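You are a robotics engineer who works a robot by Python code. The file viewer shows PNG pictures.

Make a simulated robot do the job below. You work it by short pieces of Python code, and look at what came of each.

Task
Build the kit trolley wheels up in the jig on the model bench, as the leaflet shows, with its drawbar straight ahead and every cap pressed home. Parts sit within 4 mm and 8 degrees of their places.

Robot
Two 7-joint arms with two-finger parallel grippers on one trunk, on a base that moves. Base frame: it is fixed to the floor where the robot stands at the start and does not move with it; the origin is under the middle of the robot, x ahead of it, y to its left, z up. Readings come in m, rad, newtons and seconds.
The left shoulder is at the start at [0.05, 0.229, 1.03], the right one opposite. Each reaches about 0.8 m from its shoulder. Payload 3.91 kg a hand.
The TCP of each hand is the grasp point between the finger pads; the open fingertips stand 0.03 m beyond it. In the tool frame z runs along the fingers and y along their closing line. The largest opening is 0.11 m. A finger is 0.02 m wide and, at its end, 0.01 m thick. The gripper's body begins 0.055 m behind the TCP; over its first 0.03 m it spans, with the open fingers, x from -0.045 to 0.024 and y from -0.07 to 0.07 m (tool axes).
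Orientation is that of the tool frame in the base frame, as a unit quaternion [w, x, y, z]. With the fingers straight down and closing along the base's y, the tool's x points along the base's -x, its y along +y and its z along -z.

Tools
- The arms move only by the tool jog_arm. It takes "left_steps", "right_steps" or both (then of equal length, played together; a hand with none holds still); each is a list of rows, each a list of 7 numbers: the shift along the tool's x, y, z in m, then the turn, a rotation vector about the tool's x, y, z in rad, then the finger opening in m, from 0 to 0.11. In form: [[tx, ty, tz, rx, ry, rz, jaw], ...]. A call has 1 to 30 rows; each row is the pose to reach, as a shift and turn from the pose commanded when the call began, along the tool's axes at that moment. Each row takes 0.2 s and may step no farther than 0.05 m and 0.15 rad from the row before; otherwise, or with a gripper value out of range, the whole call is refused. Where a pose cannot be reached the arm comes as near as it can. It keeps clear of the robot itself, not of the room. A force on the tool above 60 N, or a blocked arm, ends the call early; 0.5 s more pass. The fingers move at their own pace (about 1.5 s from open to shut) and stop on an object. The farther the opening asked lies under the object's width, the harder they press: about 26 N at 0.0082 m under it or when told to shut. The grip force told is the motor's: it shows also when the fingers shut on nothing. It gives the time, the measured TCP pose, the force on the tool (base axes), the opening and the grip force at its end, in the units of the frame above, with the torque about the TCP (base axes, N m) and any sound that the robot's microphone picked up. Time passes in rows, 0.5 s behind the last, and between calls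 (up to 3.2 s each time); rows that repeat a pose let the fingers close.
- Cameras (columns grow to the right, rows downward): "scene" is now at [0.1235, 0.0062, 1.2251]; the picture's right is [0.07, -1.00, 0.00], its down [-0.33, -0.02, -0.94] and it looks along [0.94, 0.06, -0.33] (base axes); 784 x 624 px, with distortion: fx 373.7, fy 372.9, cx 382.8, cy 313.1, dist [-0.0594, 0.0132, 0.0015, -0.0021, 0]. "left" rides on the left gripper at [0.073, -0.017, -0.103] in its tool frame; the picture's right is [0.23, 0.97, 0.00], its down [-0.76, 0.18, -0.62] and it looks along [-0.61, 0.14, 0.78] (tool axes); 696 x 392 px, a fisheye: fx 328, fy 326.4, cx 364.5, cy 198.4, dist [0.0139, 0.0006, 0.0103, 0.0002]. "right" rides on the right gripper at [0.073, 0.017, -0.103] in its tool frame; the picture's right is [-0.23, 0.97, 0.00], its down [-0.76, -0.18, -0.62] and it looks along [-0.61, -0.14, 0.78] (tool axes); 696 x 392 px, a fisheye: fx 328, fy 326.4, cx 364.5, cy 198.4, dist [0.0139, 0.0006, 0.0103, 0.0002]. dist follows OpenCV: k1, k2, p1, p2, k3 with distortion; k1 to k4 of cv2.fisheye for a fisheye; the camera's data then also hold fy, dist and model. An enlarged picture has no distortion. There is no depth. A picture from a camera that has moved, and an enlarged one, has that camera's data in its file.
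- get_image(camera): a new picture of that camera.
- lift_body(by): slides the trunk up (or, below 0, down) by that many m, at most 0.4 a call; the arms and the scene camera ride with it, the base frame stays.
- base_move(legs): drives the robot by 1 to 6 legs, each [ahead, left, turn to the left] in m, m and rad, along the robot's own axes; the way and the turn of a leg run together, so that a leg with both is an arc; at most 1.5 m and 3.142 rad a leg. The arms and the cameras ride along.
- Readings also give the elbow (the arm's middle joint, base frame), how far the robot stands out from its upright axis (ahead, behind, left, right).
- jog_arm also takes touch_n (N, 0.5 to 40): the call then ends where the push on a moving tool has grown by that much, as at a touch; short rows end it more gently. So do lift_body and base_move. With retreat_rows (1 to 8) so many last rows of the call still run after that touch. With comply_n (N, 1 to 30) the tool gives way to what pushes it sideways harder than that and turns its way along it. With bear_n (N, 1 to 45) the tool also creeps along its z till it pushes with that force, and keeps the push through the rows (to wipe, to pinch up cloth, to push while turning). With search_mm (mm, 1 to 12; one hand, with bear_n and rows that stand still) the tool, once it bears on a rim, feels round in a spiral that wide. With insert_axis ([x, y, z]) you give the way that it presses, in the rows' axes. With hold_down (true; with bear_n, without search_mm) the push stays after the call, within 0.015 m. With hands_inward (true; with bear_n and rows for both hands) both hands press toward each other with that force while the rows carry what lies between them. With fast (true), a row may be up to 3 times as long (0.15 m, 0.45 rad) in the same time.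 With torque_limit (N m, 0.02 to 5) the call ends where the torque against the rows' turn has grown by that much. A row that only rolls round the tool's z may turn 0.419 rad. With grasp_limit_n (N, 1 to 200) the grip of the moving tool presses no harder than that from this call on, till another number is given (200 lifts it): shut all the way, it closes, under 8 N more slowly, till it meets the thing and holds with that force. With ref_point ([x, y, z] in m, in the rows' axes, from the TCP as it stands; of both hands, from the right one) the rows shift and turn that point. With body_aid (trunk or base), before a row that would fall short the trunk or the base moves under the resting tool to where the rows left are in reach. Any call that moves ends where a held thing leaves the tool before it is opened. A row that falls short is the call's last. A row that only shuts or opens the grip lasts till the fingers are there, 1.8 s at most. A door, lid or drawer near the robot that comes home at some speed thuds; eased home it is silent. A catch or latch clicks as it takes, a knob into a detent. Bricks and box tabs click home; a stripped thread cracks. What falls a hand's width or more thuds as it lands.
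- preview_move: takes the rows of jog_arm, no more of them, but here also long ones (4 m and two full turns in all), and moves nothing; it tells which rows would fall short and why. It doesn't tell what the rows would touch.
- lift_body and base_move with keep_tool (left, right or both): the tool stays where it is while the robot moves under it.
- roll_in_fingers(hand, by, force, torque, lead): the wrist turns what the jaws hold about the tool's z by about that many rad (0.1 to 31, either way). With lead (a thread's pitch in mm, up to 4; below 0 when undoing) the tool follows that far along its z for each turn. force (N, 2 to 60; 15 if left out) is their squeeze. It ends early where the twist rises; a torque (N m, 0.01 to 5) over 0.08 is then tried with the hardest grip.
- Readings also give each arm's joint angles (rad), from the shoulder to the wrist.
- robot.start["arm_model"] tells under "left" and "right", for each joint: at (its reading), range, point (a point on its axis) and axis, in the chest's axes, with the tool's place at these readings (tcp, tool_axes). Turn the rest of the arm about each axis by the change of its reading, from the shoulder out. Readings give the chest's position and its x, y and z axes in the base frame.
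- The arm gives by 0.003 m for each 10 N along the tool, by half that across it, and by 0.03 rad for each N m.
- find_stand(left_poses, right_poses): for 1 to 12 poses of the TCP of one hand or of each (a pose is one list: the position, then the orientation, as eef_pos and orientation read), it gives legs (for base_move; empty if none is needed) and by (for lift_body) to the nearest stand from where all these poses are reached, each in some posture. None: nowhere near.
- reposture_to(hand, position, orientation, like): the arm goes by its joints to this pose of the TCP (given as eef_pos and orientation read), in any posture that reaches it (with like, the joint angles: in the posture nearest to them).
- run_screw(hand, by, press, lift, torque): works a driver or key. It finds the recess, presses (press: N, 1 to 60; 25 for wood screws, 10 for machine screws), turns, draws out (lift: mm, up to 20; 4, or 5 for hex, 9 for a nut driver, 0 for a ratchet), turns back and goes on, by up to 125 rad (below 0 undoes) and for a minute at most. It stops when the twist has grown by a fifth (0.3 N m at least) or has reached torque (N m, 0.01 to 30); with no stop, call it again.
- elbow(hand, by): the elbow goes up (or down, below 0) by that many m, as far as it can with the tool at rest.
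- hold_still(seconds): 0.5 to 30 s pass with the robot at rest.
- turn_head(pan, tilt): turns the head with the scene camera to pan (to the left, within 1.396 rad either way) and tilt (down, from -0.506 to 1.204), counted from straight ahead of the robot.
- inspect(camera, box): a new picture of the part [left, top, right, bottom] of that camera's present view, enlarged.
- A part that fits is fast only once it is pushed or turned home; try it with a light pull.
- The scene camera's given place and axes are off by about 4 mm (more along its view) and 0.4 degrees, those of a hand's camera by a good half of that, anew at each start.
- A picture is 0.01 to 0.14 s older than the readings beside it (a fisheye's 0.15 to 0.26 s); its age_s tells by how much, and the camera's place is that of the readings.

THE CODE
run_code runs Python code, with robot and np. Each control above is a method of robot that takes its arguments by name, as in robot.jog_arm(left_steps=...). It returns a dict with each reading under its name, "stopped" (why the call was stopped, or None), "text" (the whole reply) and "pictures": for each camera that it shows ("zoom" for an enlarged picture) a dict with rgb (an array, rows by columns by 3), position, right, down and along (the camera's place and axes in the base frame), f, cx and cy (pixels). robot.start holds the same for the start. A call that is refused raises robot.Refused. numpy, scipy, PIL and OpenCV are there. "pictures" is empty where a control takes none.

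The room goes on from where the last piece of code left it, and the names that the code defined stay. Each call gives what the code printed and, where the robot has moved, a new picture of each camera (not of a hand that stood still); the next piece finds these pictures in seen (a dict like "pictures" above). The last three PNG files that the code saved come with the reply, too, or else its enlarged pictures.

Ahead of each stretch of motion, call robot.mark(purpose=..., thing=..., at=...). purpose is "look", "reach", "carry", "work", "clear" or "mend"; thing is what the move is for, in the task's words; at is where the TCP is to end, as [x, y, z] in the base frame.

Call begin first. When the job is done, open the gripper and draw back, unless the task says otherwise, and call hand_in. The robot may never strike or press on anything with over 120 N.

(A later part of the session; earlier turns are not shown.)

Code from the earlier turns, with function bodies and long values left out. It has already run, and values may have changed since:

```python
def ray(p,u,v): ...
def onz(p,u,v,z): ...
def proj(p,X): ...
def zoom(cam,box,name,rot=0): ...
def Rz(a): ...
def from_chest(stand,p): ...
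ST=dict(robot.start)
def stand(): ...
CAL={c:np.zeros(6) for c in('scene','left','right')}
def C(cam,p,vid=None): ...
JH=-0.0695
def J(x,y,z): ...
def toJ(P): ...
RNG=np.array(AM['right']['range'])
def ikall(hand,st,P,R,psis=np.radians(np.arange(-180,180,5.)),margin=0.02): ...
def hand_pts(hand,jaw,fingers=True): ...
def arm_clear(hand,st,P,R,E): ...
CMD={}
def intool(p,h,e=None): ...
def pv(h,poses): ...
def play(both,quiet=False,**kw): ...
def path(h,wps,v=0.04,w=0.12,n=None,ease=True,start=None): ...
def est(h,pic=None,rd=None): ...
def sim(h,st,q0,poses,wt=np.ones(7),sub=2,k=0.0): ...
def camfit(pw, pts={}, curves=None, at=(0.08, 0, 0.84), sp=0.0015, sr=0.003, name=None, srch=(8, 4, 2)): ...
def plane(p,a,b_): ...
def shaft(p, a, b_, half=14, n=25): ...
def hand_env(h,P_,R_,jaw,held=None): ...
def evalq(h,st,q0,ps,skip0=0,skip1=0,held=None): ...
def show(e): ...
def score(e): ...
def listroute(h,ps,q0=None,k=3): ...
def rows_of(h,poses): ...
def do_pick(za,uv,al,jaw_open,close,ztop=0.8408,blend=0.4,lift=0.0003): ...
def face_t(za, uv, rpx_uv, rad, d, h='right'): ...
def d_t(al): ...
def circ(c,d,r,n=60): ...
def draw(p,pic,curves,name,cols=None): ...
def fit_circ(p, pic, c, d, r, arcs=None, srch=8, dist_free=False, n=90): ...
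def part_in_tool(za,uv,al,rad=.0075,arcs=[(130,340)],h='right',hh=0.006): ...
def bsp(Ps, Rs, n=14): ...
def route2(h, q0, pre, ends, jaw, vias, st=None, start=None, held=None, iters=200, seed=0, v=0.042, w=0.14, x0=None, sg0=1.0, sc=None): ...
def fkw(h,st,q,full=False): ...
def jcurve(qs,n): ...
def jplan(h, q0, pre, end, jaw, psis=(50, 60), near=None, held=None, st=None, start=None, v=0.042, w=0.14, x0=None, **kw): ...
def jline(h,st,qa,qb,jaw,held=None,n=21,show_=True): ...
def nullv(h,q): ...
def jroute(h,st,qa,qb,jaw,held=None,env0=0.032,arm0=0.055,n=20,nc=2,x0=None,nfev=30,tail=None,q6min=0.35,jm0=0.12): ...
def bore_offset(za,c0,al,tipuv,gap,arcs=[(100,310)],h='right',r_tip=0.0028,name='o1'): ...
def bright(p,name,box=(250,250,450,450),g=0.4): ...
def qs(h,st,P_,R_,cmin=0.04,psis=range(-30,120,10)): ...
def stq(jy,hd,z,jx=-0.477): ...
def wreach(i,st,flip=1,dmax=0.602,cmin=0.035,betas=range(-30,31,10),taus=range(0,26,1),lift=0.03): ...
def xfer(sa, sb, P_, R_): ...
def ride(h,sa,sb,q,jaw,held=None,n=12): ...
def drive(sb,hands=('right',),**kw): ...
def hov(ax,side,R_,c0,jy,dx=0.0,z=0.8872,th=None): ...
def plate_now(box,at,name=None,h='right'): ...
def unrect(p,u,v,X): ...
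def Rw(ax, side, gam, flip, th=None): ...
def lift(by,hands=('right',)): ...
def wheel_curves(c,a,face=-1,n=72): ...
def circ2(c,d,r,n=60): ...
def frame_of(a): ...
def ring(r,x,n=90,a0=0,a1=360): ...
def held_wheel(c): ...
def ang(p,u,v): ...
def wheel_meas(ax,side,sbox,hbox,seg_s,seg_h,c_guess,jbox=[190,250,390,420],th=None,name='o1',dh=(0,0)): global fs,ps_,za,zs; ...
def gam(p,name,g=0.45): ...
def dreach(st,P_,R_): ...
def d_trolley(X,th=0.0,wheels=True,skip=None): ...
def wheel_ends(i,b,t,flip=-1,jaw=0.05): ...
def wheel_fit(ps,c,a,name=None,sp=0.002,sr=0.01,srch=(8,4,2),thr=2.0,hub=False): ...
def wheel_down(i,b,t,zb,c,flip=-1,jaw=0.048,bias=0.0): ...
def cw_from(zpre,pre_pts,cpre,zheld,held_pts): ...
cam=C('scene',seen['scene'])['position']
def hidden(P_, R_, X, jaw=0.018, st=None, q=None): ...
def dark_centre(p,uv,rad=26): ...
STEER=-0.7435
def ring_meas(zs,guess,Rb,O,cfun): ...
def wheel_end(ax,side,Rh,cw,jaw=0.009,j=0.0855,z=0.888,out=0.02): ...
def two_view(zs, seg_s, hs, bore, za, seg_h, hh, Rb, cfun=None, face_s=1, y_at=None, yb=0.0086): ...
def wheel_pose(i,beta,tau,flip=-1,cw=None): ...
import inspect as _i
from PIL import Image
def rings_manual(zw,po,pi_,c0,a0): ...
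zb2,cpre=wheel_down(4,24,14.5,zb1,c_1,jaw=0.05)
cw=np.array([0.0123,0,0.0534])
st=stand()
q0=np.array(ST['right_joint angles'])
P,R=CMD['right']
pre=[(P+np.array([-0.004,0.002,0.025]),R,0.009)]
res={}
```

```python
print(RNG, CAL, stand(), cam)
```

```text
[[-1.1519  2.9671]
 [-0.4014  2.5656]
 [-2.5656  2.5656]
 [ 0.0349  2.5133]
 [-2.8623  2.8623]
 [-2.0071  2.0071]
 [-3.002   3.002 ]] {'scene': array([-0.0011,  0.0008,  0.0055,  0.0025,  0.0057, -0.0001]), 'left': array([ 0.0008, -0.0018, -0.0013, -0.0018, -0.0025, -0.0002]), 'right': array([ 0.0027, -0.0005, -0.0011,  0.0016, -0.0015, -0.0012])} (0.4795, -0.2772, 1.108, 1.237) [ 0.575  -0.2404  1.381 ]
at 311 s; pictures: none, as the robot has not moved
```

```python
def vis(q,st,X,P_,R_,jaw=0.018):
    # least distance of hand and arm from the head's line of sight to X
    camp=cam+np.array([st[0]-0.4795,st[1]+0.2772,st[3]-1.237])
    _,_,E=fkw('right',st,q,True); S=from_chest(st,[0.05,-0.229,0]); Wr=P_-0.19*R_[:,2]; t=np.linspace(0,1,21)[:,None]
    H,r_=hand_pts('right',jaw); H=H@R_.T+P_
    A=np.vstack([S+t*(E-S),E+t*(Wr-E)]); ra=np.r_[np.full(21,0.062),np.linspace(0.06,0.052,21)]
    u=(camp-X)/np.linalg.norm(camp-X)
    f=lambda Y,r: float((np.linalg.norm(Y-X-np.maximum((Y-X)@u,0)[:,None]*u,axis=1)-r).min())
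    return round(f(H,r_),3),round(f(A,ra),3)
Xb=J(0,0,0.888)+Rz(JH+STEER)@[0,-0.0925,0]
for fl,g,q7 in ((1,15,-0.2),(1,22,-0.1),(1,30,0)):
    Rh=Rw('F',-1,np.radians(g),fl)
    end=wheel_end('F',-1,Rh,cw,j=0.0835,z=0.8885,out=0.02)
    o=jplan('right',q0,pre,end,0.009,psis=(78,),near=np.array([1.6,0.9,-1.9,2.1,-1.7,1.4,q7]),held=held_wheel(cw),nfev=40); res[fl,g]=o
    qq=sim('right',st,q0,o[3])[-1,:7]; print('   vis',vis(qq,st,Xb,*o[3][-1][:2]))
```

```text
jroute cost 97.68 env -0.009 arm 0.052 len 0.66 qend [ 1.6   1.09 -1.95  2.18 -1.79  1.53 -0.11]
   ('F', -1) 78 score 138.8 n=36 arm=0.022 armend=0.029 env=-0.01 err=0.0 jm=0.328 jmend=0.379 dq=0.114 psi=87.843 q=[ 1.27   1.068 -1.577  1.961 -1.888  1.628 -0.299] q4=0.73 q6=1.628
   vis (0.005, 0.076)
jroute cost 11.78 env 0.005 arm 0.046 len 0.59 qend [ 1.45  1.03 -1.79  2.14 -1.83  1.73 -0.07]
   ('F', -1) 78 score 142.8 n=38 arm=0.014 armend=0.022 env=-0.001 err=0.0 jm=0.043 jmend=0.233 dq=0.116 psi=90.448 q=[ 1.224  0.975 -1.535  1.92  -1.939  1.774 -0.258] q4=0.732 q6=1.774
   vis (0.004, 0.076)
jroute cost 78.80 env -0.006 arm 0.046 len 0.64 qend [ 1.49  0.88 -1.87  2.07 -1.79  1.8   0.01]
   ('F', -1) 78 score 145.2 n=36 arm=0.021 armend=0.029 env=-0.01 err=0.0 jm=0.081 jmend=0.147 dq=0.115 psi=87.905 q=[ 1.291  0.868 -1.649  1.858 -1.933  1.86  -0.198] q4=0.731 q6=1.86
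   vis (0.005, 0.076)
at 311 s; pictures: none, as the robot has not moved
```

```python
def tab(h,st,P_,R_,psis=(40,50,60,70,80,90,100)):
    s=''
    for p in psis:
        Q,E,PS,d=ikall(h,st,np.array(P_),R_,psis=np.radians([p]),margin=0.05)
        m=[i for i in range(len(Q)) if Q[i,5]>0 and Q[i,0]>0]
        s+=' %d:%s'%(p,'%3.0f'%(1000*arm_clear(h,st,np.array(P_),R_,E[m[0]])) if m else '  -')
    return 'd=%.3f'%d+s
for g in (0,15):
  Rh=Rw('F',-1,np.radians(g),1); Ph=hov('F',-1,Rh,cw,0.1035,z=0.9065)
  for nm,s_ in (('now',st),('up',(*st[:3],1.28)),('back',stq(-0.27,1.108,1.237,-0.56)),('back up',stq(-0.27,1.108,1.28,-0.56)),('left',stq(-0.18,1.108,1.237,-0.477)),('left up',stq(-0.18,1.108,1.28,-0.477)),('turn',stq(-0.2,0.7,1.28,-0.477))):
    print(g,nm.ljust(8),tab('right',s_,Ph,Rh))
print(toJ([st[0],st[1],0]))
```

```text
0 now      d=0.305 40:  - 50:  - 60:  - 70: 58 80: 41 90: 23 100:  2
0 up       d=0.320 40:  - 50:  - 60:  - 70: 63 80: 48 90: 31 100: 14
0 back     d=0.362 40:  - 50:  - 60:  - 70:  - 80: 47 90: 33 100:  6
0 back up  d=0.375 40:  - 50:  - 60:  - 70: 65 80: 53 90: 41 100: 29
0 left     d=0.246 40:  - 50:  - 60:  - 70: 58 80: 41 90:  - 100:  -
0 left up  d=0.265 40:  - 50:  - 60:  - 70: 63 80:  - 90:  - 100:  -
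0 turn     d=0.355 40:  - 50:  - 60: 75 70: 63 80: 49 90: 33 100: 18
15 now      d=0.317 40:  - 50:  - 60:101 70: 79 80: 54 90: 27 100: -2
15 up       d=0.332 40:  - 50:  - 60:108 70: 88 80: 64 90: 39 100: 13
15 back     d=0.361 40:  - 50:  - 60:  - 70: 81 80: 59 90: 37 100:  0
15 back up  d=0.375 40:  - 50:  - 60:107 70: 89 80: 69 90: 51 100: 24
15 left     d=0.245 40:  - 50:  - 60:  - 70:  - 80: 53 90: 25 100: -5
15 left up  d=0.264 40:  - 50:  - 60:  - 70: 88 80: 63 90: 37 100: 12
15 turn     d=0.363 40:  - 50:122 60:105 70: 85 80: 63 90: 40 100: 17
[-0.4747 -0.2708  0.    ]
at 311 s; pictures: none, as the robot has not moved
```

```python
from scipy.interpolate import CubicSpline
from scipy.spatial.transform import Rotation as Rot, Slerp
def curve(P0,R0,vias,P1,R1,j0,j1,n=14,rots=None,pw=1.0):
    X=np.array([P0]+list(vias)+[P1],float); s=np.r_[0,np.cumsum(np.linalg.norm(np.diff(X,axis=0),axis=1))]; s/=s[-1]
    cs=CubicSpline(s,X,bc_type='natural'); t=np.linspace(0,1,n+1)[1:]
    if rots is None: sl=Slerp([0,1],Rot.from_matrix([R0,R1]))
    else: sl=Slerp([0]+[a for a,_ in rots]+[1],Rot.from_matrix([R0]+[b for _,b in rots]+[R1]))
    return [(cs(x),sl(x**pw).as_matrix(),j0+(j1-j0)*min(1,1.5*x)) for x in t]
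su=(*st[:3],1.28); Pu=P+[0,0,1.28-st[3]]
for g in (15,22):
  Rh=Rw('F',-1,np.radians(g),1); wps,after,lab=wheel_end('F',-1,Rh,cw,j=0.0835,z=0.8885,out=0.02)
  print('rot',np.round(Rot.from_matrix(Rh@R.T).as_rotvec(),2),wps[0][0])
  for vias in ([(1.22,-0.25,1.03),(1.06,-0.11,1.05),(0.93,-0.09,1.0)],[(1.2,-0.22,1.04),(1.05,-0.08,1.05),(0.92,-0.08,1.01)],[(1.2,-0.26,1.06),(1.05,-0.12,1.07),(0.92,-0.09,1.02)]):
    c=curve(Pu,R,vias,wps[0][0],Rh,0.009,0.009)
    ps=path('right',c+wps[1:],v=0.042,w=0.14,start=(Pu,R))
    e=evalq('right',su,q0,ps+after,0,6,held_wheel(cw)); print(g,show(e)); res['c',g,vias[0]]=ps
```

```text
rot [ 0.66 -0.65 -2.31] [ 0.8954 -0.1098  0.9613]
15 n=27 arm=-0.062 armend=0.15 env=-0.001 err=0.318 jm=0.0 jmend=0.0 dq=1.37 psi=-142.945 q=[ 0.622 -0.401  1.981  2.513 -2.862  1.967  3.002] q4=0.734 q6=1.967
15 n=27 arm=-0.059 armend=0.15 env=-0.002 err=0.318 jm=0.0 jmend=0.0 dq=1.433 psi=-142.945 q=[ 0.622 -0.401  1.981  2.513 -2.862  1.967  3.002] q4=0.746 q6=1.967
15 n=27 arm=-0.064 armend=0.15 env=-0.003 err=0.318 jm=0.0 jmend=0.0 dq=1.614 psi=-142.945 q=[ 0.622 -0.401  1.981  2.513 -2.862  1.967  3.002] q4=0.759 q6=1.967
rot [ 0.72 -0.78 -2.24] [ 0.8908 -0.1049  0.9606]
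22 n=27 arm=-0.065 armend=0.157 env=-0.001 err=0.33 jm=0.0 jmend=0.0 dq=1.489 psi=-146.026 q=[ 0.591 -0.401  1.928  2.513 -2.862  1.907  3.002] q4=0.741 q6=1.907
22 n=27 arm=-0.064 armend=0.157 env=-0.002 err=0.33 jm=0.0 jmend=0.0 dq=1.525 psi=-146.026 q=[ 0.591 -0.401  1.928  2.513 -2.862  1.907  3.002] q4=0.752 q6=1.907
22 n=27 arm=-0.061 armend=0.157 env=-0.003 err=0.33 jm=0.0 jmend=0.0 dq=1.687 psi=-146.026 q=[ 0.591 -0.401  1.928  2.513 -2.862  1.907  3.002] q4=0.766 q6=1.907
at 311 s; pictures: none, as the robot has not moved
```

```python
for g in (5,12,18):
  Rh=Rw('F',-1,np.radians(g),-1); wps,after,lab=wheel_end('F',-1,Rh,cw,j=0.0835,z=0.8885,out=0.02)
  print('rot',np.round(Rot.from_matrix(Rh@R.T).as_rotvec(),2),wps[0][0])
  for k,vias in enumerate(([(1.22,-0.25,1.03),(1.06,-0.11,1.05),(0.93,-0.09,1.0)],[(1.2,-0.22,1.04),(1.05,-0.08,1.05),(0.92,-0.08,1.01)],[(1.2,-0.22,1.04),(1.05,-0.05,1.04),(0.92,-0.07,1.02)])):
    c=curve(Pu,R,vias,wps[0][0],Rh,0.009,0.009)
    ps=path('right',c+wps[1:],v=0.042,w=0.14,start=(Pu,R))
    e=evalq('right',su,q0,ps+after,0,9,held_wheel(cw)); print(g,show(e)); res['c',g,k]=ps
    if k==1: print([round(hand_env('right',*p_,held_wheel(cw)),3) for p_ in ps]); print(vis(sim('right',su,q0,ps)[-1,:7],su,Xb,*ps[-1][:2]))
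```

```text
rot [0.19 0.38 0.65] [ 0.8851 -0.0989  0.9586]
5 n=26 arm=0.029 armend=0.036 env=-0.002 err=0.0 jm=0.075 jmend=0.217 dq=0.168 psi=89.233 q=[ 1.07   1.085 -1.461  1.917 -1.938  1.42   2.785] q4=0.751 q6=1.42
5 n=26 arm=0.028 armend=0.034 env=-0.001 err=0.0 jm=0.075 jmend=0.22 dq=0.183 psi=89.759 q=[ 1.054  1.085 -1.441  1.917 -1.943  1.427  2.782] q4=0.763 q6=1.427
[-0.001, 0.021, 0.056, 0.086, 0.095, 0.105, 0.11, 0.115, 0.083, 0.058, 0.041, 0.038, 0.052, 0.055, 0.051, 0.031, 0.001, 0.024, 0.026, 0.017, 0.017, 0.017, 0.017, 0.017]
(0.004, 0.076)
5 n=27 arm=0.027 armend=0.033 env=-0.002 err=0.0 jm=0.078 jmend=0.223 dq=0.196 psi=90.309 q=[ 1.038  1.083 -1.421  1.917 -1.948  1.435  2.779] q4=0.772 q6=1.434
rot [0.08 0.32 0.64] [ 0.8808 -0.0944  0.9562]
12 n=26 arm=0.026 armend=0.033 env=-0.001 err=0.0 jm=0.013 jmend=0.161 dq=0.171 psi=91.107 q=[ 1.079  0.995 -1.473  1.882 -1.989  1.554  2.841] q4=0.754 q6=1.554
12 n=27 arm=0.025 armend=0.031 env=-0.001 err=0.0 jm=0.018 jmend=0.164 dq=0.181 psi=91.665 q=[ 1.064  0.994 -1.456  1.882 -1.994  1.561  2.838] q4=0.761 q6=1.561
[-0.001, 0.019, 0.052, 0.085, 0.095, 0.105, 0.11, 0.116, 0.096, 0.069, 0.049, 0.04, 0.045, 0.061, 0.058, 0.049, 0.025, 0.007, 0.024, 0.024, 0.017, 0.017, 0.017, 0.017, 0.017]
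(0.004, 0.076)
12 n=27 arm=0.023 armend=0.029 env=-0.002 err=0.0 jm=0.018 jmend=0.168 dq=0.199 psi=92.262 q=[ 1.049  0.993 -1.437  1.882 -2.     1.569  2.834] q4=0.774 q6=1.569
rot [-0.02  0.28  0.62] [ 0.8773 -0.0907  0.9535]
18 n=26 arm=0.009 armend=0.016 env=-0.001 err=0.0 jm=0.0 jmend=0.153 dq=0.175 psi=96.695 q=[ 0.987  0.908 -1.366  1.84  -2.072  1.714  2.849] q4=0.756 q6=1.714
18 n=27 arm=0.009 armend=0.016 env=-0.001 err=0.0 jm=0.0 jmend=0.153 dq=0.184 psi=96.725 q=[ 0.987  0.908 -1.366  1.84  -2.073  1.715  2.849] q4=0.763 q6=1.715
[-0.001, 0.019, 0.052, 0.086, 0.096, 0.107, 0.112, 0.117, 0.099, 0.071, 0.052, 0.043, 0.046, 0.062, 0.062, 0.049, 0.025, 0.007, 0.024, 0.024, 0.017, 0.017, 0.017, 0.017, 0.017]
(0.005, 0.068)
18 n=27 arm=0.008 armend=0.015 env=-0.002 err=0.0 jm=0.0 jmend=0.155 dq=0.201 psi=96.955 q=[ 0.982  0.908 -1.359  1.84  -2.075  1.717  2.847] q4=0.777 q6=1.717
at 311 s; pictures: none, as the robot has not moved
```

```python
import time
from scipy.optimize import minimize
HW=held_wheel(cw)
def mk(x):
    g=x[0]; Rh=Rw('F',-1,np.radians(g),-1); wps,after,lab=wheel_end('F',-1,Rh,cw,j=0.0835,z=0.8885,out=0.012)
    top=wps[0][0]+[0,0,0.035]+Rz(JH+STEER)@[0,0.002,0]
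    vias=[np.array([1.22,-0.25,1.03])+x[1:4]*0.01,np.array([1.04,-0.11,1.05])+x[4:7]*0.01,top+[0.012,0.006,0.02]]
    Rm=Slerp([0,1],Rot.from_matrix([R,Rh]))(0.45).as_matrix(); Rm=Rot.from_rotvec(x[7:10]*0.05).as_matrix()@Rm
    c=curve(Pu,R,vias,wps[0][0],Rh,0.009,0.009,rots=[(0.5,Rm)])
    return path('right',c+wps[1:],v=0.042,w=0.14,start=(Pu,R)),after,Rh
def cost(x,pr=False):
    ps,after,Rh=mk(x); e=evalq('right',su,q0,ps+after,2,10,HW)
    if pr: print(np.round(x,1),show(e))
    return 1500*max(0,0.05-e['arm'])+1500*max(0,0.025-e['env'])+5000*e['err']+60*max(0,0.15-e['jm'])+0.02*np.sum(x[1:]**2)
t0=time.time(); rng=np.random.default_rng(0); x=np.r_[3.,np.zeros(9)]; b=cost(x,True); sg=3.
while time.time()-t0<40:
    y=x+rng.normal(size=10)*sg*(rng.random(10)<0.5); c_=cost(y)
    if c_<b: x,b=y,c_
print(b); cost(x,True); xb=x
ps,after,Rh=mk(xb); print([round(hand_env('right',*p_,HW),3) for p_ in ps])
```

```text
[3. 0. 0. 0. 0. 0. 0. 0. 0. 0.] n=26 arm=0.03 armend=0.036 env=0.043 err=0.0 jm=0.083 jmend=0.236 dq=0.169 psi=88.675 q=[ 1.065  1.111 -1.456  1.924 -1.922  1.381  2.766] q4=0.752 q6=1.38
23.853734532957287
[-0.4 10.3  1.5  0.7 -6.3 -2.2  5.3 -1.3  0.2 -1.1] n=29 arm=0.038 armend=0.047 env=0.031 err=0.0 jm=0.11 jmend=0.251 dq=0.221 psi=82.969 q=[ 1.219  1.154 -1.647  1.934 -1.853  1.248  2.751] q4=0.305 q6=1.247
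[-0.008, 0.012, 0.032, 0.031, 0.033, 0.044, 0.063, 0.09, 0.122, 0.157, 0.185, 0.162, 0.141, 0.125, 0.104, 0.084, 0.079, 0.088, 0.05, 0.012, 0.017, 0.024, 0.018, 0.018, 0.018, 0.017, 0.017]
at 311 s; pictures: none, as the robot has not moved
```

```python
def cost(x,pr=False):
    ps,after,Rh=mk(x); e=evalq('right',su,q0,ps+after,2,10,HW)
    if pr: print(np.round(x,1),show(e))
    return 1500*max(0,0.05-e['arm'])+1500*max(0,0.025-e['env'])+5000*e['err']+60*max(0,0.15-e['jm'])+0.02*np.sum(x[1:]**2)+40*max(0,0.6-e['q4'])+len(ps)
t0=time.time(); x=np.r_[0.,np.zeros(9)]; b=cost(x,True); sg=2.
while time.time()-t0<40:
    y=x+rng.normal(size=10)*sg*(rng.random(10)<0.5); c_=cost(y)
    if c_<b: x,b=y,c_
print(b); cost(x,True); xb=x
ps,after,Rh=mk(xb); print([round(hand_env('right',*p_,HW),3) for p_ in ps])
o=sim('right',su,q0,ps)
for i in range(0,len(ps),2): print(i,np.round(ps[i][0],3),np.round(o[i],2))
print(vis(o[-1,:7],su,Xb,*ps[-1][:2]))
```

```text
[0. 0. 0. 0. 0. 0. 0. 0. 0. 0.] n=26 arm=0.03 armend=0.036 env=0.042 err=0.0 jm=0.113 jmend=0.267 dq=0.168 psi=87.689 q=[ 1.06   1.148 -1.454  1.933 -1.895  1.321  2.735] q4=0.751 q6=1.316
51.03988193472589
[-0.9  0.8  0.8 -2.8 -5.6 -2.5 -1.1 -0.9  6.9  0.5] n=25 arm=0.033 armend=0.04 env=0.046 err=0.0 jm=0.151 jmend=0.271 dq=0.201 psi=85.907 q=[ 1.11   1.161 -1.515  1.935 -1.873  1.281  2.731] q4=0.689 q6=1.278
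[-0.002, 0.013, 0.046, 0.057, 0.065, 0.07, 0.076, 0.084, 0.082, 0.074, 0.077, 0.066, 0.058, 0.072, 0.049, 0.019, 0.013, 0.023, 0.018, 0.018, 0.017, 0.017, 0.017]
0 [ 1.326 -0.455  0.975] [ 0.99  1.47 -1.57  0.69 -1.64  1.04  1.92 59.51  0.1   0.04  0.  ]
2 [ 1.304 -0.376  0.982] [ 1.1   1.43 -1.51  0.8  -1.72  1.24  1.95 69.63  0.11  0.06  0.  ]
4 [ 1.272 -0.302  0.991] [ 1.18  1.36 -1.48  0.88 -1.73  1.41  1.96 76.92  0.1   0.09  0.  ]
6 [ 1.222 -0.24   1.004] [ 1.23  1.33 -1.45  1.03 -1.67  1.56  2.01 81.73  0.11  0.14  0.  ]
8 [ 1.153 -0.202  1.019] [ 1.25  1.38 -1.43  1.31 -1.58  1.64  2.13 83.99  0.11  0.14  0.  ]
10 [ 1.076 -0.176  1.032] [ 1.25  1.47 -1.41  1.68 -1.56  1.6   2.35 85.03  0.12  0.09  0.  ]
12 [ 1.001 -0.144  1.038] [ 1.26  1.45 -1.4   1.94 -1.59  1.56  2.56 86.84  0.11  0.05  0.  ]
14 [ 0.932 -0.103  1.032] [ 1.25  1.31 -1.41  2.09 -1.66  1.52  2.77 89.32  0.09  0.07  0.  ]
16 [ 0.896 -0.096  0.967] [ 1.12  1.24 -1.51  2.14 -1.88  1.33  2.85 86.47  0.05  0.05  0.  ]
18 [ 0.897 -0.095  0.943] [ 1.08  1.22 -1.54  2.1  -1.93  1.28  2.85 85.2   0.03  0.05  0.  ]
20 [ 0.901 -0.091  0.942] [ 1.08  1.21 -1.53  2.08 -1.93  1.28  2.83 85.28  0.03  0.06  0.  ]
22 [ 0.903 -0.089  0.942] [ 1.09  1.21 -1.53  2.06 -1.92  1.28  2.82 85.33  0.03  0.06  0.  ]
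(0.004, 0.076)
at 311 s; pictures: none, as the robot has not moved
```

```python
robot.mark(purpose='carry',thing='last wheel',at=[float(v) for v in ps[-1][0]])
r=lift(1.28-stand()[3])
print(CMD['right'][0],Pu,stand())
print(pv('right',ps))
zb4=zoom('right',[270,20,430,220],'zb4')
```

```text
right P=[ 1.3329 -0.4743  0.9724] w=0.0186 g=5.7 F=[-0.6, 0.4, -0.2] T=[0.02, -0.01, 0.0] q=[ 0.95  1.46 -1.57  0.62 -1.59  0.99  1.89] psi=57 armclr=0.093 zc=1.280 cmd=[ 1.3316 -0.4742  0.973 ] dP=[ 1.3 -0.1 -0.6] dR=[-0.001 -0.005  0.004]
[ 1.3316 -0.4742  0.973 ] [ 1.3316 -0.4742  0.9729] (0.4795, -0.2772, 1.108, 1.2801)
every row is in reach
None
at 312 s; pictures: scene, right, left, zb4.png
```

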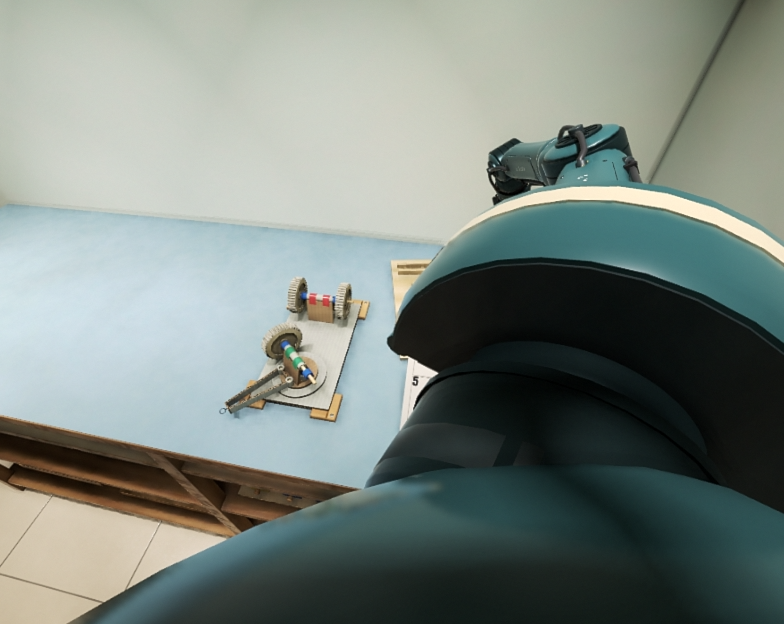

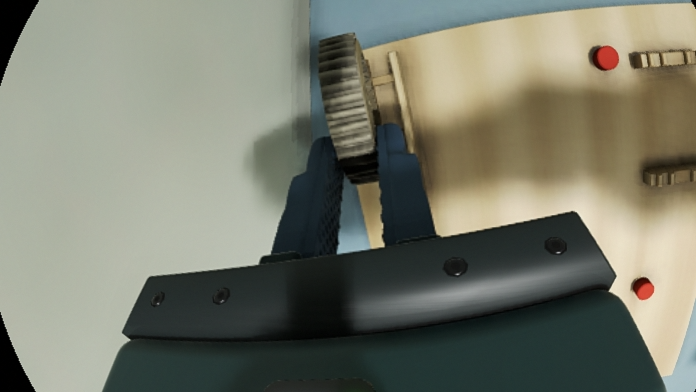

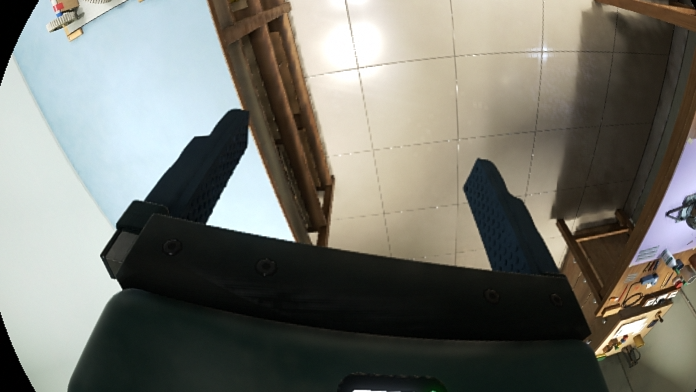

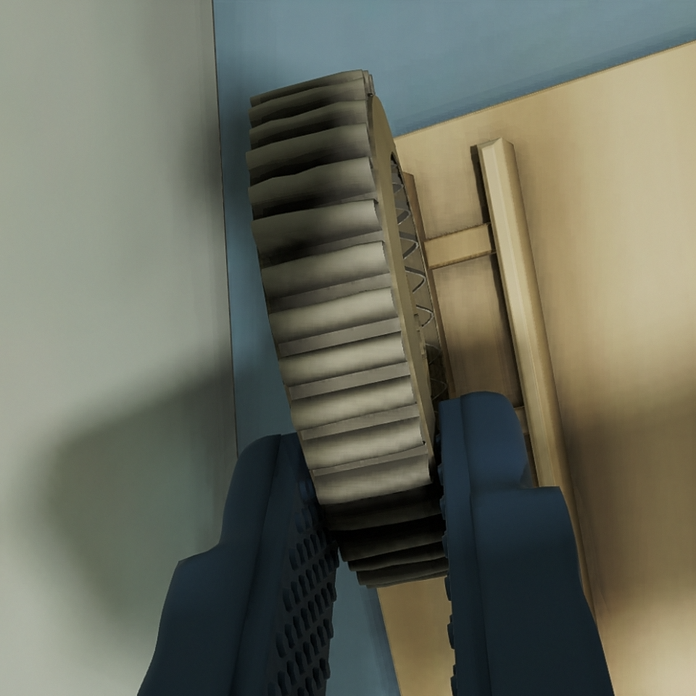

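```python
cw=cw_from(zb2,((345,54),(385,576),(415,322)),cpre,zb4,((368,70),(400,586))); print(cw)
zjr=zoom('scene',[190,255,390,435],'zjr')
zsr=zoom('scene',[265,325,345,405],'zsr')
fsr=camfit(C(zjr,'scene') if C.__code__.co_argcount==2 else C(zjr),name='o1')
```

```text
pre [-0.1383 -0.6046 -0.3702] ring dir -0.3717 d 0.1679 (by tread 0.1658) held [-0.1545 -0.6172] d 0.1692
[0.0098 0.     0.0537]
Traceback (most recent call last):
  File "code242", line 4, in <module>
    fsr=camfit(C(zjr,'scene') if C.__code__.co_argcount==2 else C(zjr),name='o1')
                                                                ~^^^^^
TypeError: C() missing 1 required positional argument: 'p'
at 312 s; pictures: zjr.png, zsr.png
```

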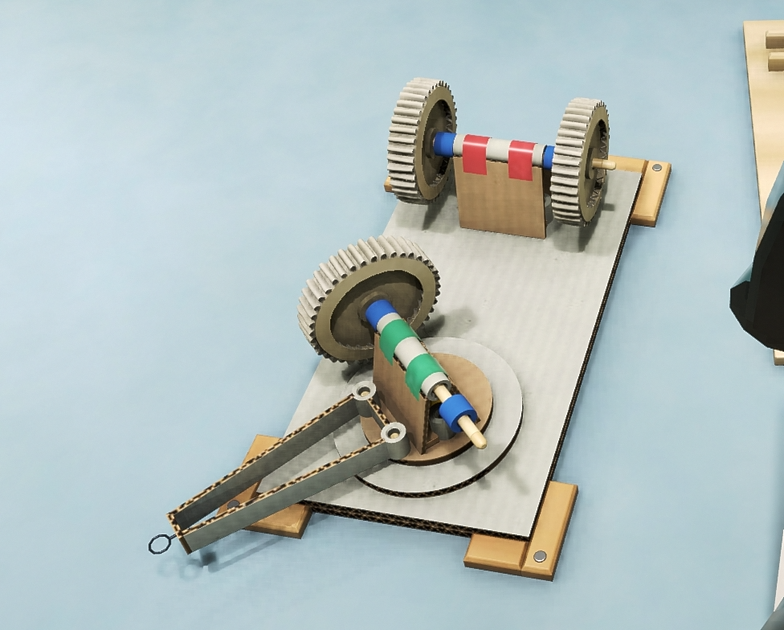

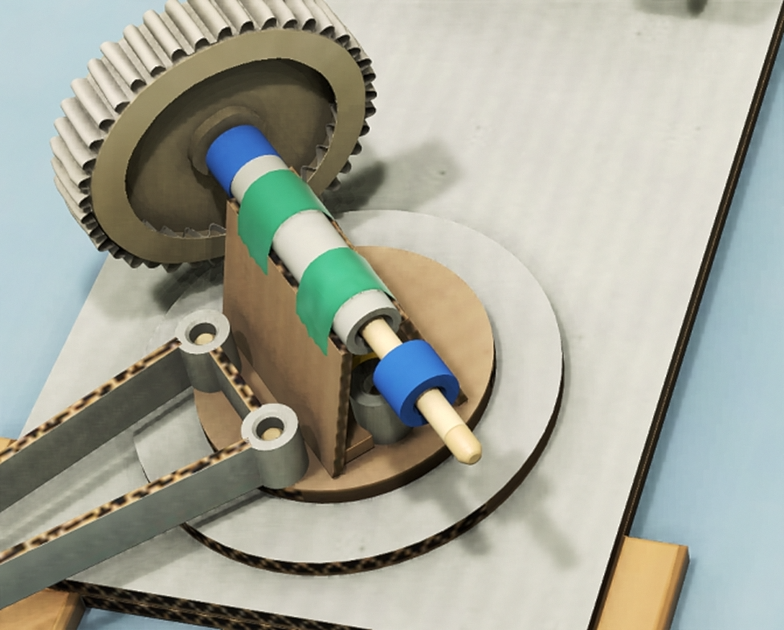

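```python
fsr=camfit(C('scene',zjr),name='o1')
pr=fsr(zsr); pr['rgb']=zsr['rgb']
from PIL import ImageDraw
def axpt(ax,jy,z=0.8872,dx=0.0,th=None):
    t=(STEER if th is None else th) if ax=='F' else 0.0
    return J(0 if ax=='F' else 0.1594,0,z)+Rz(JH+t)@[dx,jy,0]
def overlay(p,curves,name,g=1.0,pts=()):
    im=Image.fromarray((255*(np.clip(p['rgb'],0,255)/255.)**g).astype(np.uint8)); d=ImageDraw.Draw(im)
    for c in curves:
        for u,v in np.asarray(proj(p,np.array(c))).reshape(-1,2): d.ellipse([u-0.7,v-0.7,u+0.7,v+0.7],fill=(255,0,255))
    for u,v in pts: d.ellipse([u-2,v-2,u+2,v+2],outline=(0,255,0))
    im.save(name+'.png')
aF=Rz(JH+STEER)[:,1]
overlay(pr,[circ2(axpt('F',-0.0705,0.8885),aF,0.0017,12),circ2(axpt('F',-0.0625,0.8885),aF,0.003,20),circ2(axpt('F',-0.028),aF,0.006,24),circ2(axpt('F',0.040),aF,0.0352,60)],'o2')
for z in (0.8872,0.8885):
    X=onz(pr,471.5,456,z); print(z,Rz(JH+STEER).T@(X-J(0,0,0)))
X=onz(pr,373.5,328,0.8872); print(Rz(JH+STEER).T@(X-J(0,0,0)))
```

```text
fit [-2.   -0.92  1.92  3.39  1.49  1.14] n 257 med 0.07 in<1px 244 pts []
0.8872 [ 0.0009 -0.0702  0.8872]
0.8885 [ 0.0006 -0.0711  0.8885]
[ 0.0006 -0.0271  0.8872]
at 312 s; pictures: o1.png, o2.png
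```

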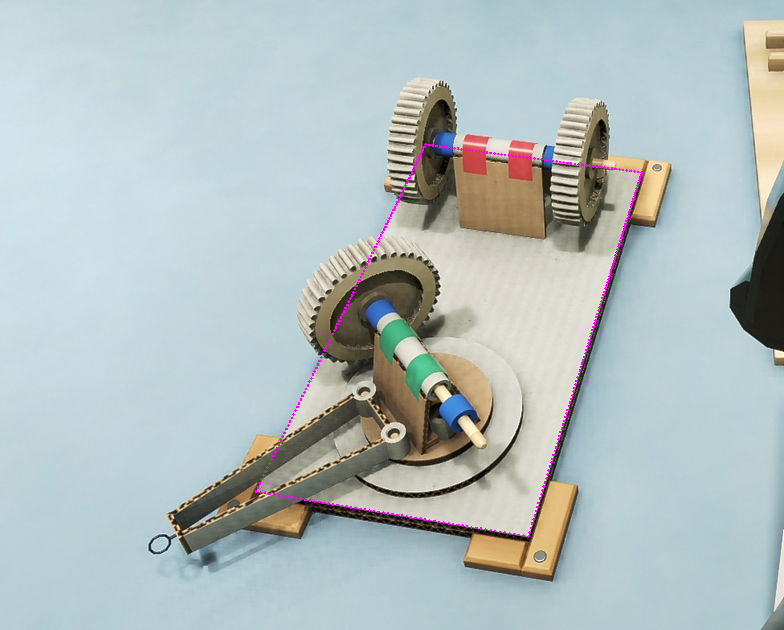

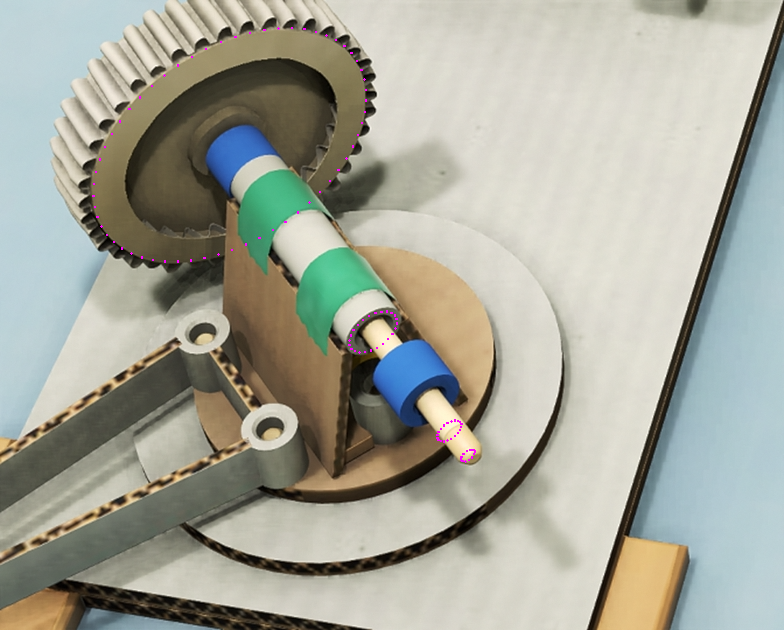

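```python
HW=held_wheel(cw); Pu=CMD['right'][0]; su=stand(); q0=np.array(ST['right_joint angles'])
def mk(x):
    g=x[0]; Rh=Rw('F',-1,np.radians(g),-1); wps,after,lab=wheel_end('F',-1,Rh,cw,j=0.084,z=0.8885,out=0.014)
    sh=Rz(JH+STEER)@[0.0006,0,0]; wps=[(w_[0]+sh,*w_[1:]) for w_ in wps]
    top=wps[0][0]+[0,0,0.035]+Rz(JH+STEER)@[0,0.002,0]
    vias=[np.array([1.22,-0.25,1.03])+x[1:4]*0.01,np.array([1.04,-0.11,1.05])+x[4:7]*0.01,top+[0.012,0.006,0.02]]
    Rm=Slerp([0,1],Rot.from_matrix([R,Rh]))(0.45).as_matrix(); Rm=Rot.from_rotvec(x[7:10]*0.05).as_matrix()@Rm
    c=curve(Pu,R,vias,wps[0][0],Rh,0.009,0.009,rots=[(0.5,Rm)])
    return path('right',c+wps[1:],v=0.04,w=0.13,start=(Pu,R)),after,Rh
cost(xb,True); ps,after,Rh=mk(xb); print(len(ps),[round(hand_env('right',*p_,HW),3) for p_ in ps]); pv('right',ps)
robot.mark(purpose='carry',thing='last wheel',at=[float(v) for v in ps[-1][0]])
r=play({'right':ps},grasp_limit_n=200)
zs=zoom('scene',[265,325,345,405],'zs'); za=zoom('right',[270,20,430,220],'za')
```

```text
[-0.9  0.8  0.8 -2.8 -5.6 -2.5 -1.1 -0.9  6.9  0.5] n=26 arm=0.032 armend=0.04 env=0.042 err=0.0 jm=0.152 jmend=0.277 dq=0.196 psi=85.814 q=[ 1.106  1.168 -1.511  1.936 -1.873  1.28   2.725] q4=0.687 q6=1.275
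24 [-0.002, 0.011, 0.043, 0.055, 0.061, 0.069, 0.073, 0.079, 0.085, 0.074, 0.07, 0.078, 0.062, 0.06, 0.065, 0.042, 0.015, 0.018, 0.024, 0.018, 0.018, 0.017, 0.017, 0.017]
every row is in reach
right P=[ 0.9058 -0.0935  0.9406] w=0.0178 g=24.1 F=[0.0, 0.5, -0.1] T=[-0.01, 0.0, 0.02] q=[ 1.02  1.22 -1.47  2.05 -1.94  1.28  2.8 ] psi=86 armclr=0.032 zc=1.286 cmd=[ 0.9051 -0.0917  0.9424] dP=[ 0.7 -1.8 -1.8] dR=[-0.     0.001 -0.002]
at 318 s; pictures: scene, right, zs.png, za.png
```

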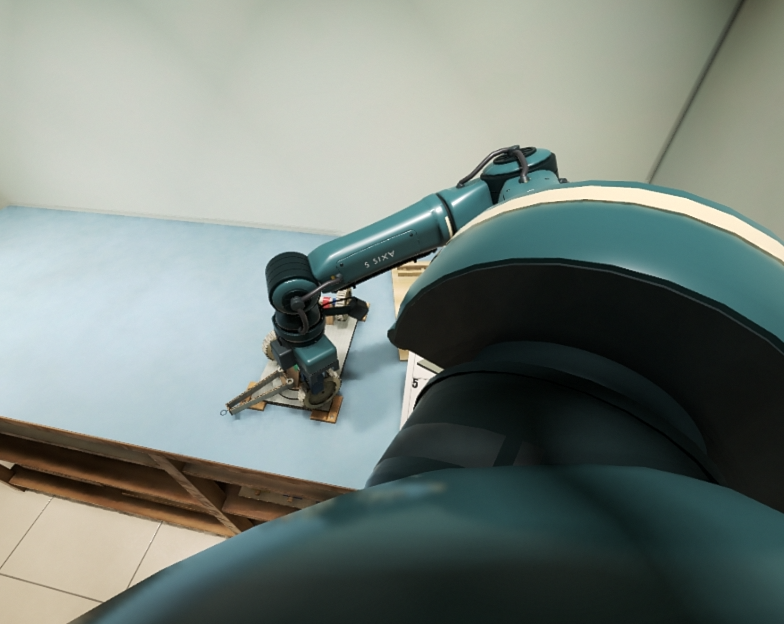

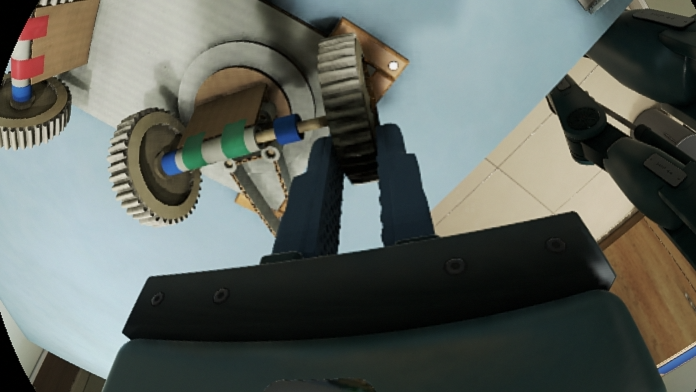

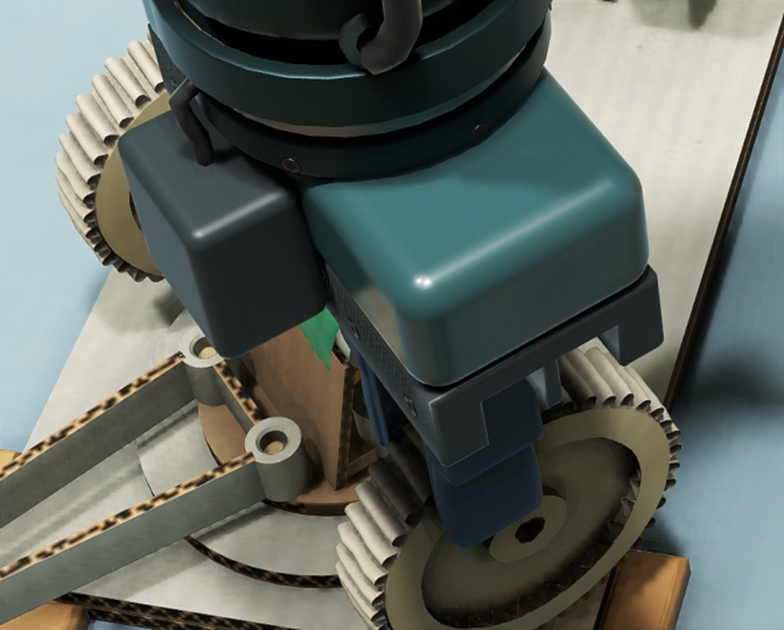

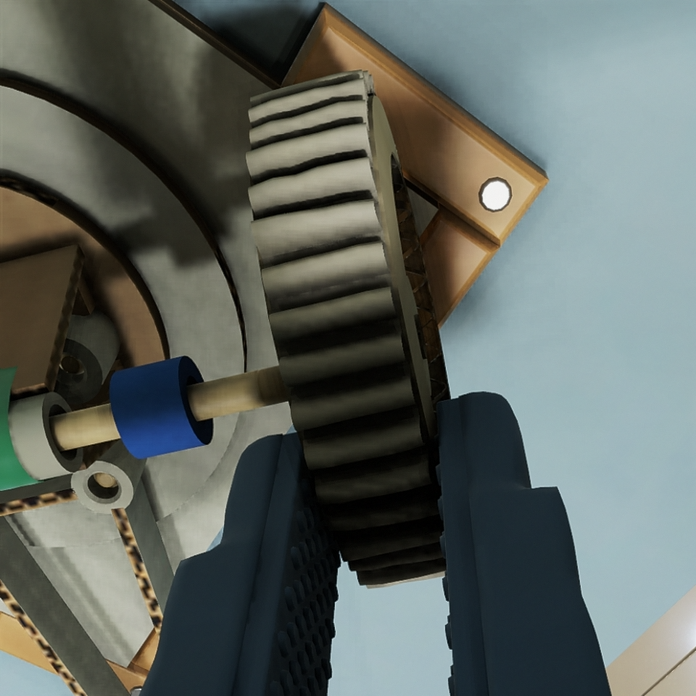

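```python
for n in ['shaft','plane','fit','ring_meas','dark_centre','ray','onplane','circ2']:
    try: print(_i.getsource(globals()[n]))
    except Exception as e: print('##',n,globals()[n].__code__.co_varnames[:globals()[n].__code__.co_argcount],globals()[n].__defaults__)
zj=zoom('scene',[190,255,390,435],'zj'); fs=camfit(C('scene',zj),name='o1')
zs=zoom('scene',[285,355,355,425],'zs')
```

```text
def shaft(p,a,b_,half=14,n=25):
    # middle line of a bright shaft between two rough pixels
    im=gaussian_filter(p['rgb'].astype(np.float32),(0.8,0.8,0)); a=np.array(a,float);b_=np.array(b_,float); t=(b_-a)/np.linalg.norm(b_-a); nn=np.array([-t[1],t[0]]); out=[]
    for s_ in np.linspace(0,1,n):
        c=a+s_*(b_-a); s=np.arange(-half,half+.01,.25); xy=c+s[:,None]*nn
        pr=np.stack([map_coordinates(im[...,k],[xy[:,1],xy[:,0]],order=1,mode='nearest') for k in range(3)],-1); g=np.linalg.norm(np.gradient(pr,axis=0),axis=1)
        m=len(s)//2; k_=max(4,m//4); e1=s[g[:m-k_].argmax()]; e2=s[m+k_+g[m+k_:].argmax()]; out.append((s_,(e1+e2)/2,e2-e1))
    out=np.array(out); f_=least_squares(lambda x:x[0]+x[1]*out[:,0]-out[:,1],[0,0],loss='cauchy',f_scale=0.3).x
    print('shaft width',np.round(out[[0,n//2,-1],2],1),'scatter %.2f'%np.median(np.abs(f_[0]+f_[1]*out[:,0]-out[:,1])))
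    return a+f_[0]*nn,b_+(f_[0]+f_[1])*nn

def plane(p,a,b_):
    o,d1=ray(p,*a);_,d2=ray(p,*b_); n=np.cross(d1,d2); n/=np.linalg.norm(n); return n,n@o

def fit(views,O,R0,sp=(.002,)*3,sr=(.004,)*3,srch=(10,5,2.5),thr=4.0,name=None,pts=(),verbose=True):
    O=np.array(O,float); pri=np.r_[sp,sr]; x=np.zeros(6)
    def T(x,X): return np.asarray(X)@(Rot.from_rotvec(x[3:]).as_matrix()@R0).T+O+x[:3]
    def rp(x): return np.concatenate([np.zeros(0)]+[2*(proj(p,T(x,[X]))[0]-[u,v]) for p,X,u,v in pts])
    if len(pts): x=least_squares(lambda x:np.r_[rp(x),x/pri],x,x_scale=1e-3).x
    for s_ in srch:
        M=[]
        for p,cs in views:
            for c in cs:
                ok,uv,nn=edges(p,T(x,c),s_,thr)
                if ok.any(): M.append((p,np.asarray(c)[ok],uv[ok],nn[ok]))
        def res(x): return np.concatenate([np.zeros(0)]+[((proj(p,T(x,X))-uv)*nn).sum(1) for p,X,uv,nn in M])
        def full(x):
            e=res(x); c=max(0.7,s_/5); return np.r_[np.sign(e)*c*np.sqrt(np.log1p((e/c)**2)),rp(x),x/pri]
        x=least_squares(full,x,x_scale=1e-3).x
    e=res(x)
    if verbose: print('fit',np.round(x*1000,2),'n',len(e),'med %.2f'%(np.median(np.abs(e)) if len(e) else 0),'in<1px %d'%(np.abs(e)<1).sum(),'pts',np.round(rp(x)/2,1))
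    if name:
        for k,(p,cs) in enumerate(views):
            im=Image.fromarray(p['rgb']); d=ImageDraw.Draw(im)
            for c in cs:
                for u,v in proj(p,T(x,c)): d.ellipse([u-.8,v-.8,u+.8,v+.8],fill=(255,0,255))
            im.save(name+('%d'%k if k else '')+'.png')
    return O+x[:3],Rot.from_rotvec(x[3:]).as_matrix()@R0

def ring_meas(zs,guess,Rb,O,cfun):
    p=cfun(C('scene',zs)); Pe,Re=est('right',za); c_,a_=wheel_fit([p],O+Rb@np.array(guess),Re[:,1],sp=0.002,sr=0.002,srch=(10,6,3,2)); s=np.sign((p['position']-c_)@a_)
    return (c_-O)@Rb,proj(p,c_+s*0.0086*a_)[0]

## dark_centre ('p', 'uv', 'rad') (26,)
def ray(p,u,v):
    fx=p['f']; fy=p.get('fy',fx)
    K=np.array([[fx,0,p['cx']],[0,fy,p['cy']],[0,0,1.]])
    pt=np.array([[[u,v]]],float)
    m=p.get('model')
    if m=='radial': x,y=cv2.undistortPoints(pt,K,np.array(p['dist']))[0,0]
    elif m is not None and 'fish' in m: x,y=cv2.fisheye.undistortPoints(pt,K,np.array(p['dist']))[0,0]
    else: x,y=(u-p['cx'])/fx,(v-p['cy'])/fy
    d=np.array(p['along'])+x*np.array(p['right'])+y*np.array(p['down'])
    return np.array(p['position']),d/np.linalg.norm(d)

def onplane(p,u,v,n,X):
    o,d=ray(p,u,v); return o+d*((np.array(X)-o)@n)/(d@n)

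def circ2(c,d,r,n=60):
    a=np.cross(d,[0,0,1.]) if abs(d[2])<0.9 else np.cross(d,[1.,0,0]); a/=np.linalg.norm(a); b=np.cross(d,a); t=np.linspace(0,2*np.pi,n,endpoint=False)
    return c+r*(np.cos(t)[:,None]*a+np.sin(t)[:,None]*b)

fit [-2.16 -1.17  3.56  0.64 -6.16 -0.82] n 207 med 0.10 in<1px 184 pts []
at 318 s; pictures: zj.png, o1.png, zs.png
```

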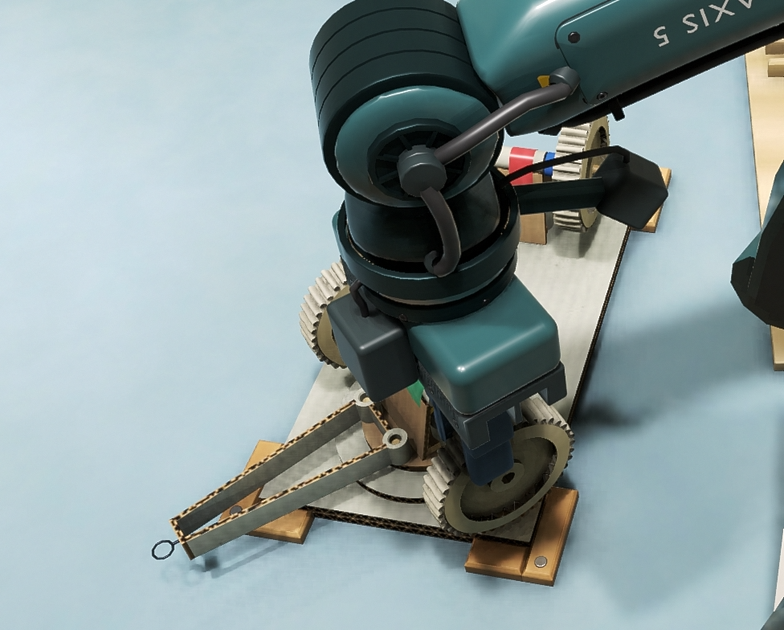

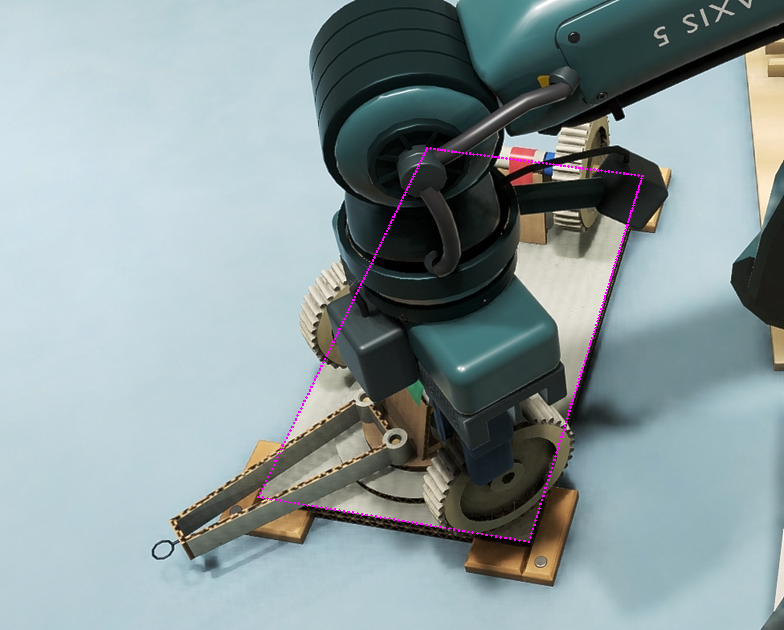

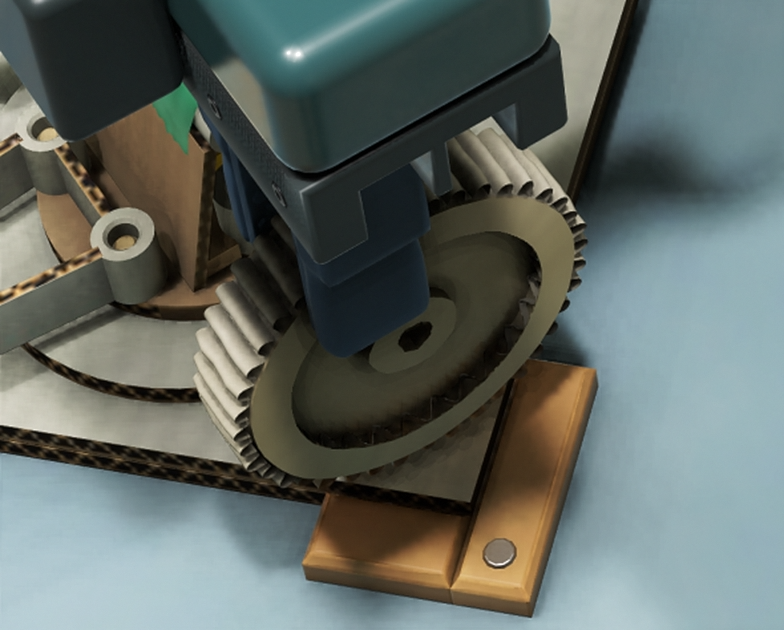

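```python
RFm=Rz(JH+STEER); OF=J(0,0,0)
toF=lambda X:(np.asarray(X)-OF)@RFm
def fr_meas(zs,fs,bore,pin,za,seg,mark=None):
    p=fs(zs); p['rgb']=zs['rgb']
    b=dark_centre(zs,bore,22) if bore is not None else None
    pinr=onz(pr,269.5,426,0.864); pinn=onz(p,*pin,0.864); print('pin shift',np.round(toF(pinn)-toF(pinr),4),'bore px',b)
    o,d=ray(p,*b); o=o-(pinn-pinr)
    ph=intool(za,'right'); a_,b_=shaft(za,*seg,half=26); n,dd=plane(ph,a_,b_)
    Pe,Re=est('right',za); nF=RFm.T@Re@n; dist=(cw+[0,0,0])@n-dd
    # the stub's line at the wheel's inner face
    yin=np.sign((Re[:,1]@RFm[:,1]))*0.009; dist=(cw+[0,yin,0])@n-dd
    print('hand normal',np.round(nF,3),'dist mm %.2f'%(dist*1000),'kin',np.round(toF(Pe+Re@cw),4))
    oF=toF(o); dF=d@RFm; tip=np.array([0.0006,-0.0711,0.8885])
    for jy in (-0.082,-0.083,-0.084,-0.085,-0.086,-0.087):
        X=oF+dF*((jy-0.0086-oF[1])/dF[1]); e=X-tip; print('jy %.3f dx %.2f dz %.2f  hand-dist %.2f'%(jy,e[0]*1000,e[2]*1000,1000*(nF[0]*e[0]+nF[2]*e[2])))
    overlay(dict(ph,rgb=za['rgb']),[circ2(cw+[0,s*0.009,0],np.array([0,1.,0]),0.0385,60) for s in (1,-1)],'o2',0.6,pts=[a_,b_])
    return n,dd
n_,d_=fr_meas(zs,fs,(415,335),(122.5,233),za,((200,401),(272,386)))
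Pt,Rt_,fw=plate_now([20,0,420,240],(0.0,-0.02,0.84),name='o1'); print('plate',np.round(toF(Pt+Rt_@cw),4), np.round(RFm.T@Rt_[:,1],3))
```

```text
bore px 640 levels 3 51
pin shift [0.0002 0.0001 0.    ] bore px [414.6781 335.8703]
shaft width [37.8 36.  36.8] scatter 0.11
hand normal [-0.914  0.003  0.405] dist mm -2.43 kin [ 0.0021 -0.0847  0.8865]
jy -0.082 dx 2.34 dz -1.13  hand-dist -2.60
jy -0.083 dx 1.96 dz 0.53  hand-dist -1.58
jy -0.084 dx 1.57 dz 2.18  hand-dist -0.56
jy -0.085 dx 1.19 dz 3.83  hand-dist 0.47
jy -0.086 dx 0.80 dz 5.49  hand-dist 1.49
jy -0.087 dx 0.42 dz 7.14  hand-dist 2.51
fit [ 0.7  -1.31  0.55  0.51  0.6   0.95] n 200 med 0.06 in<1px 174 pts []
plate [ 0.0006 -0.0843  0.886 ] [-0.002 -1.    -0.   ]
at 318 s; pictures: o2.png, zw.png, o1.png
```

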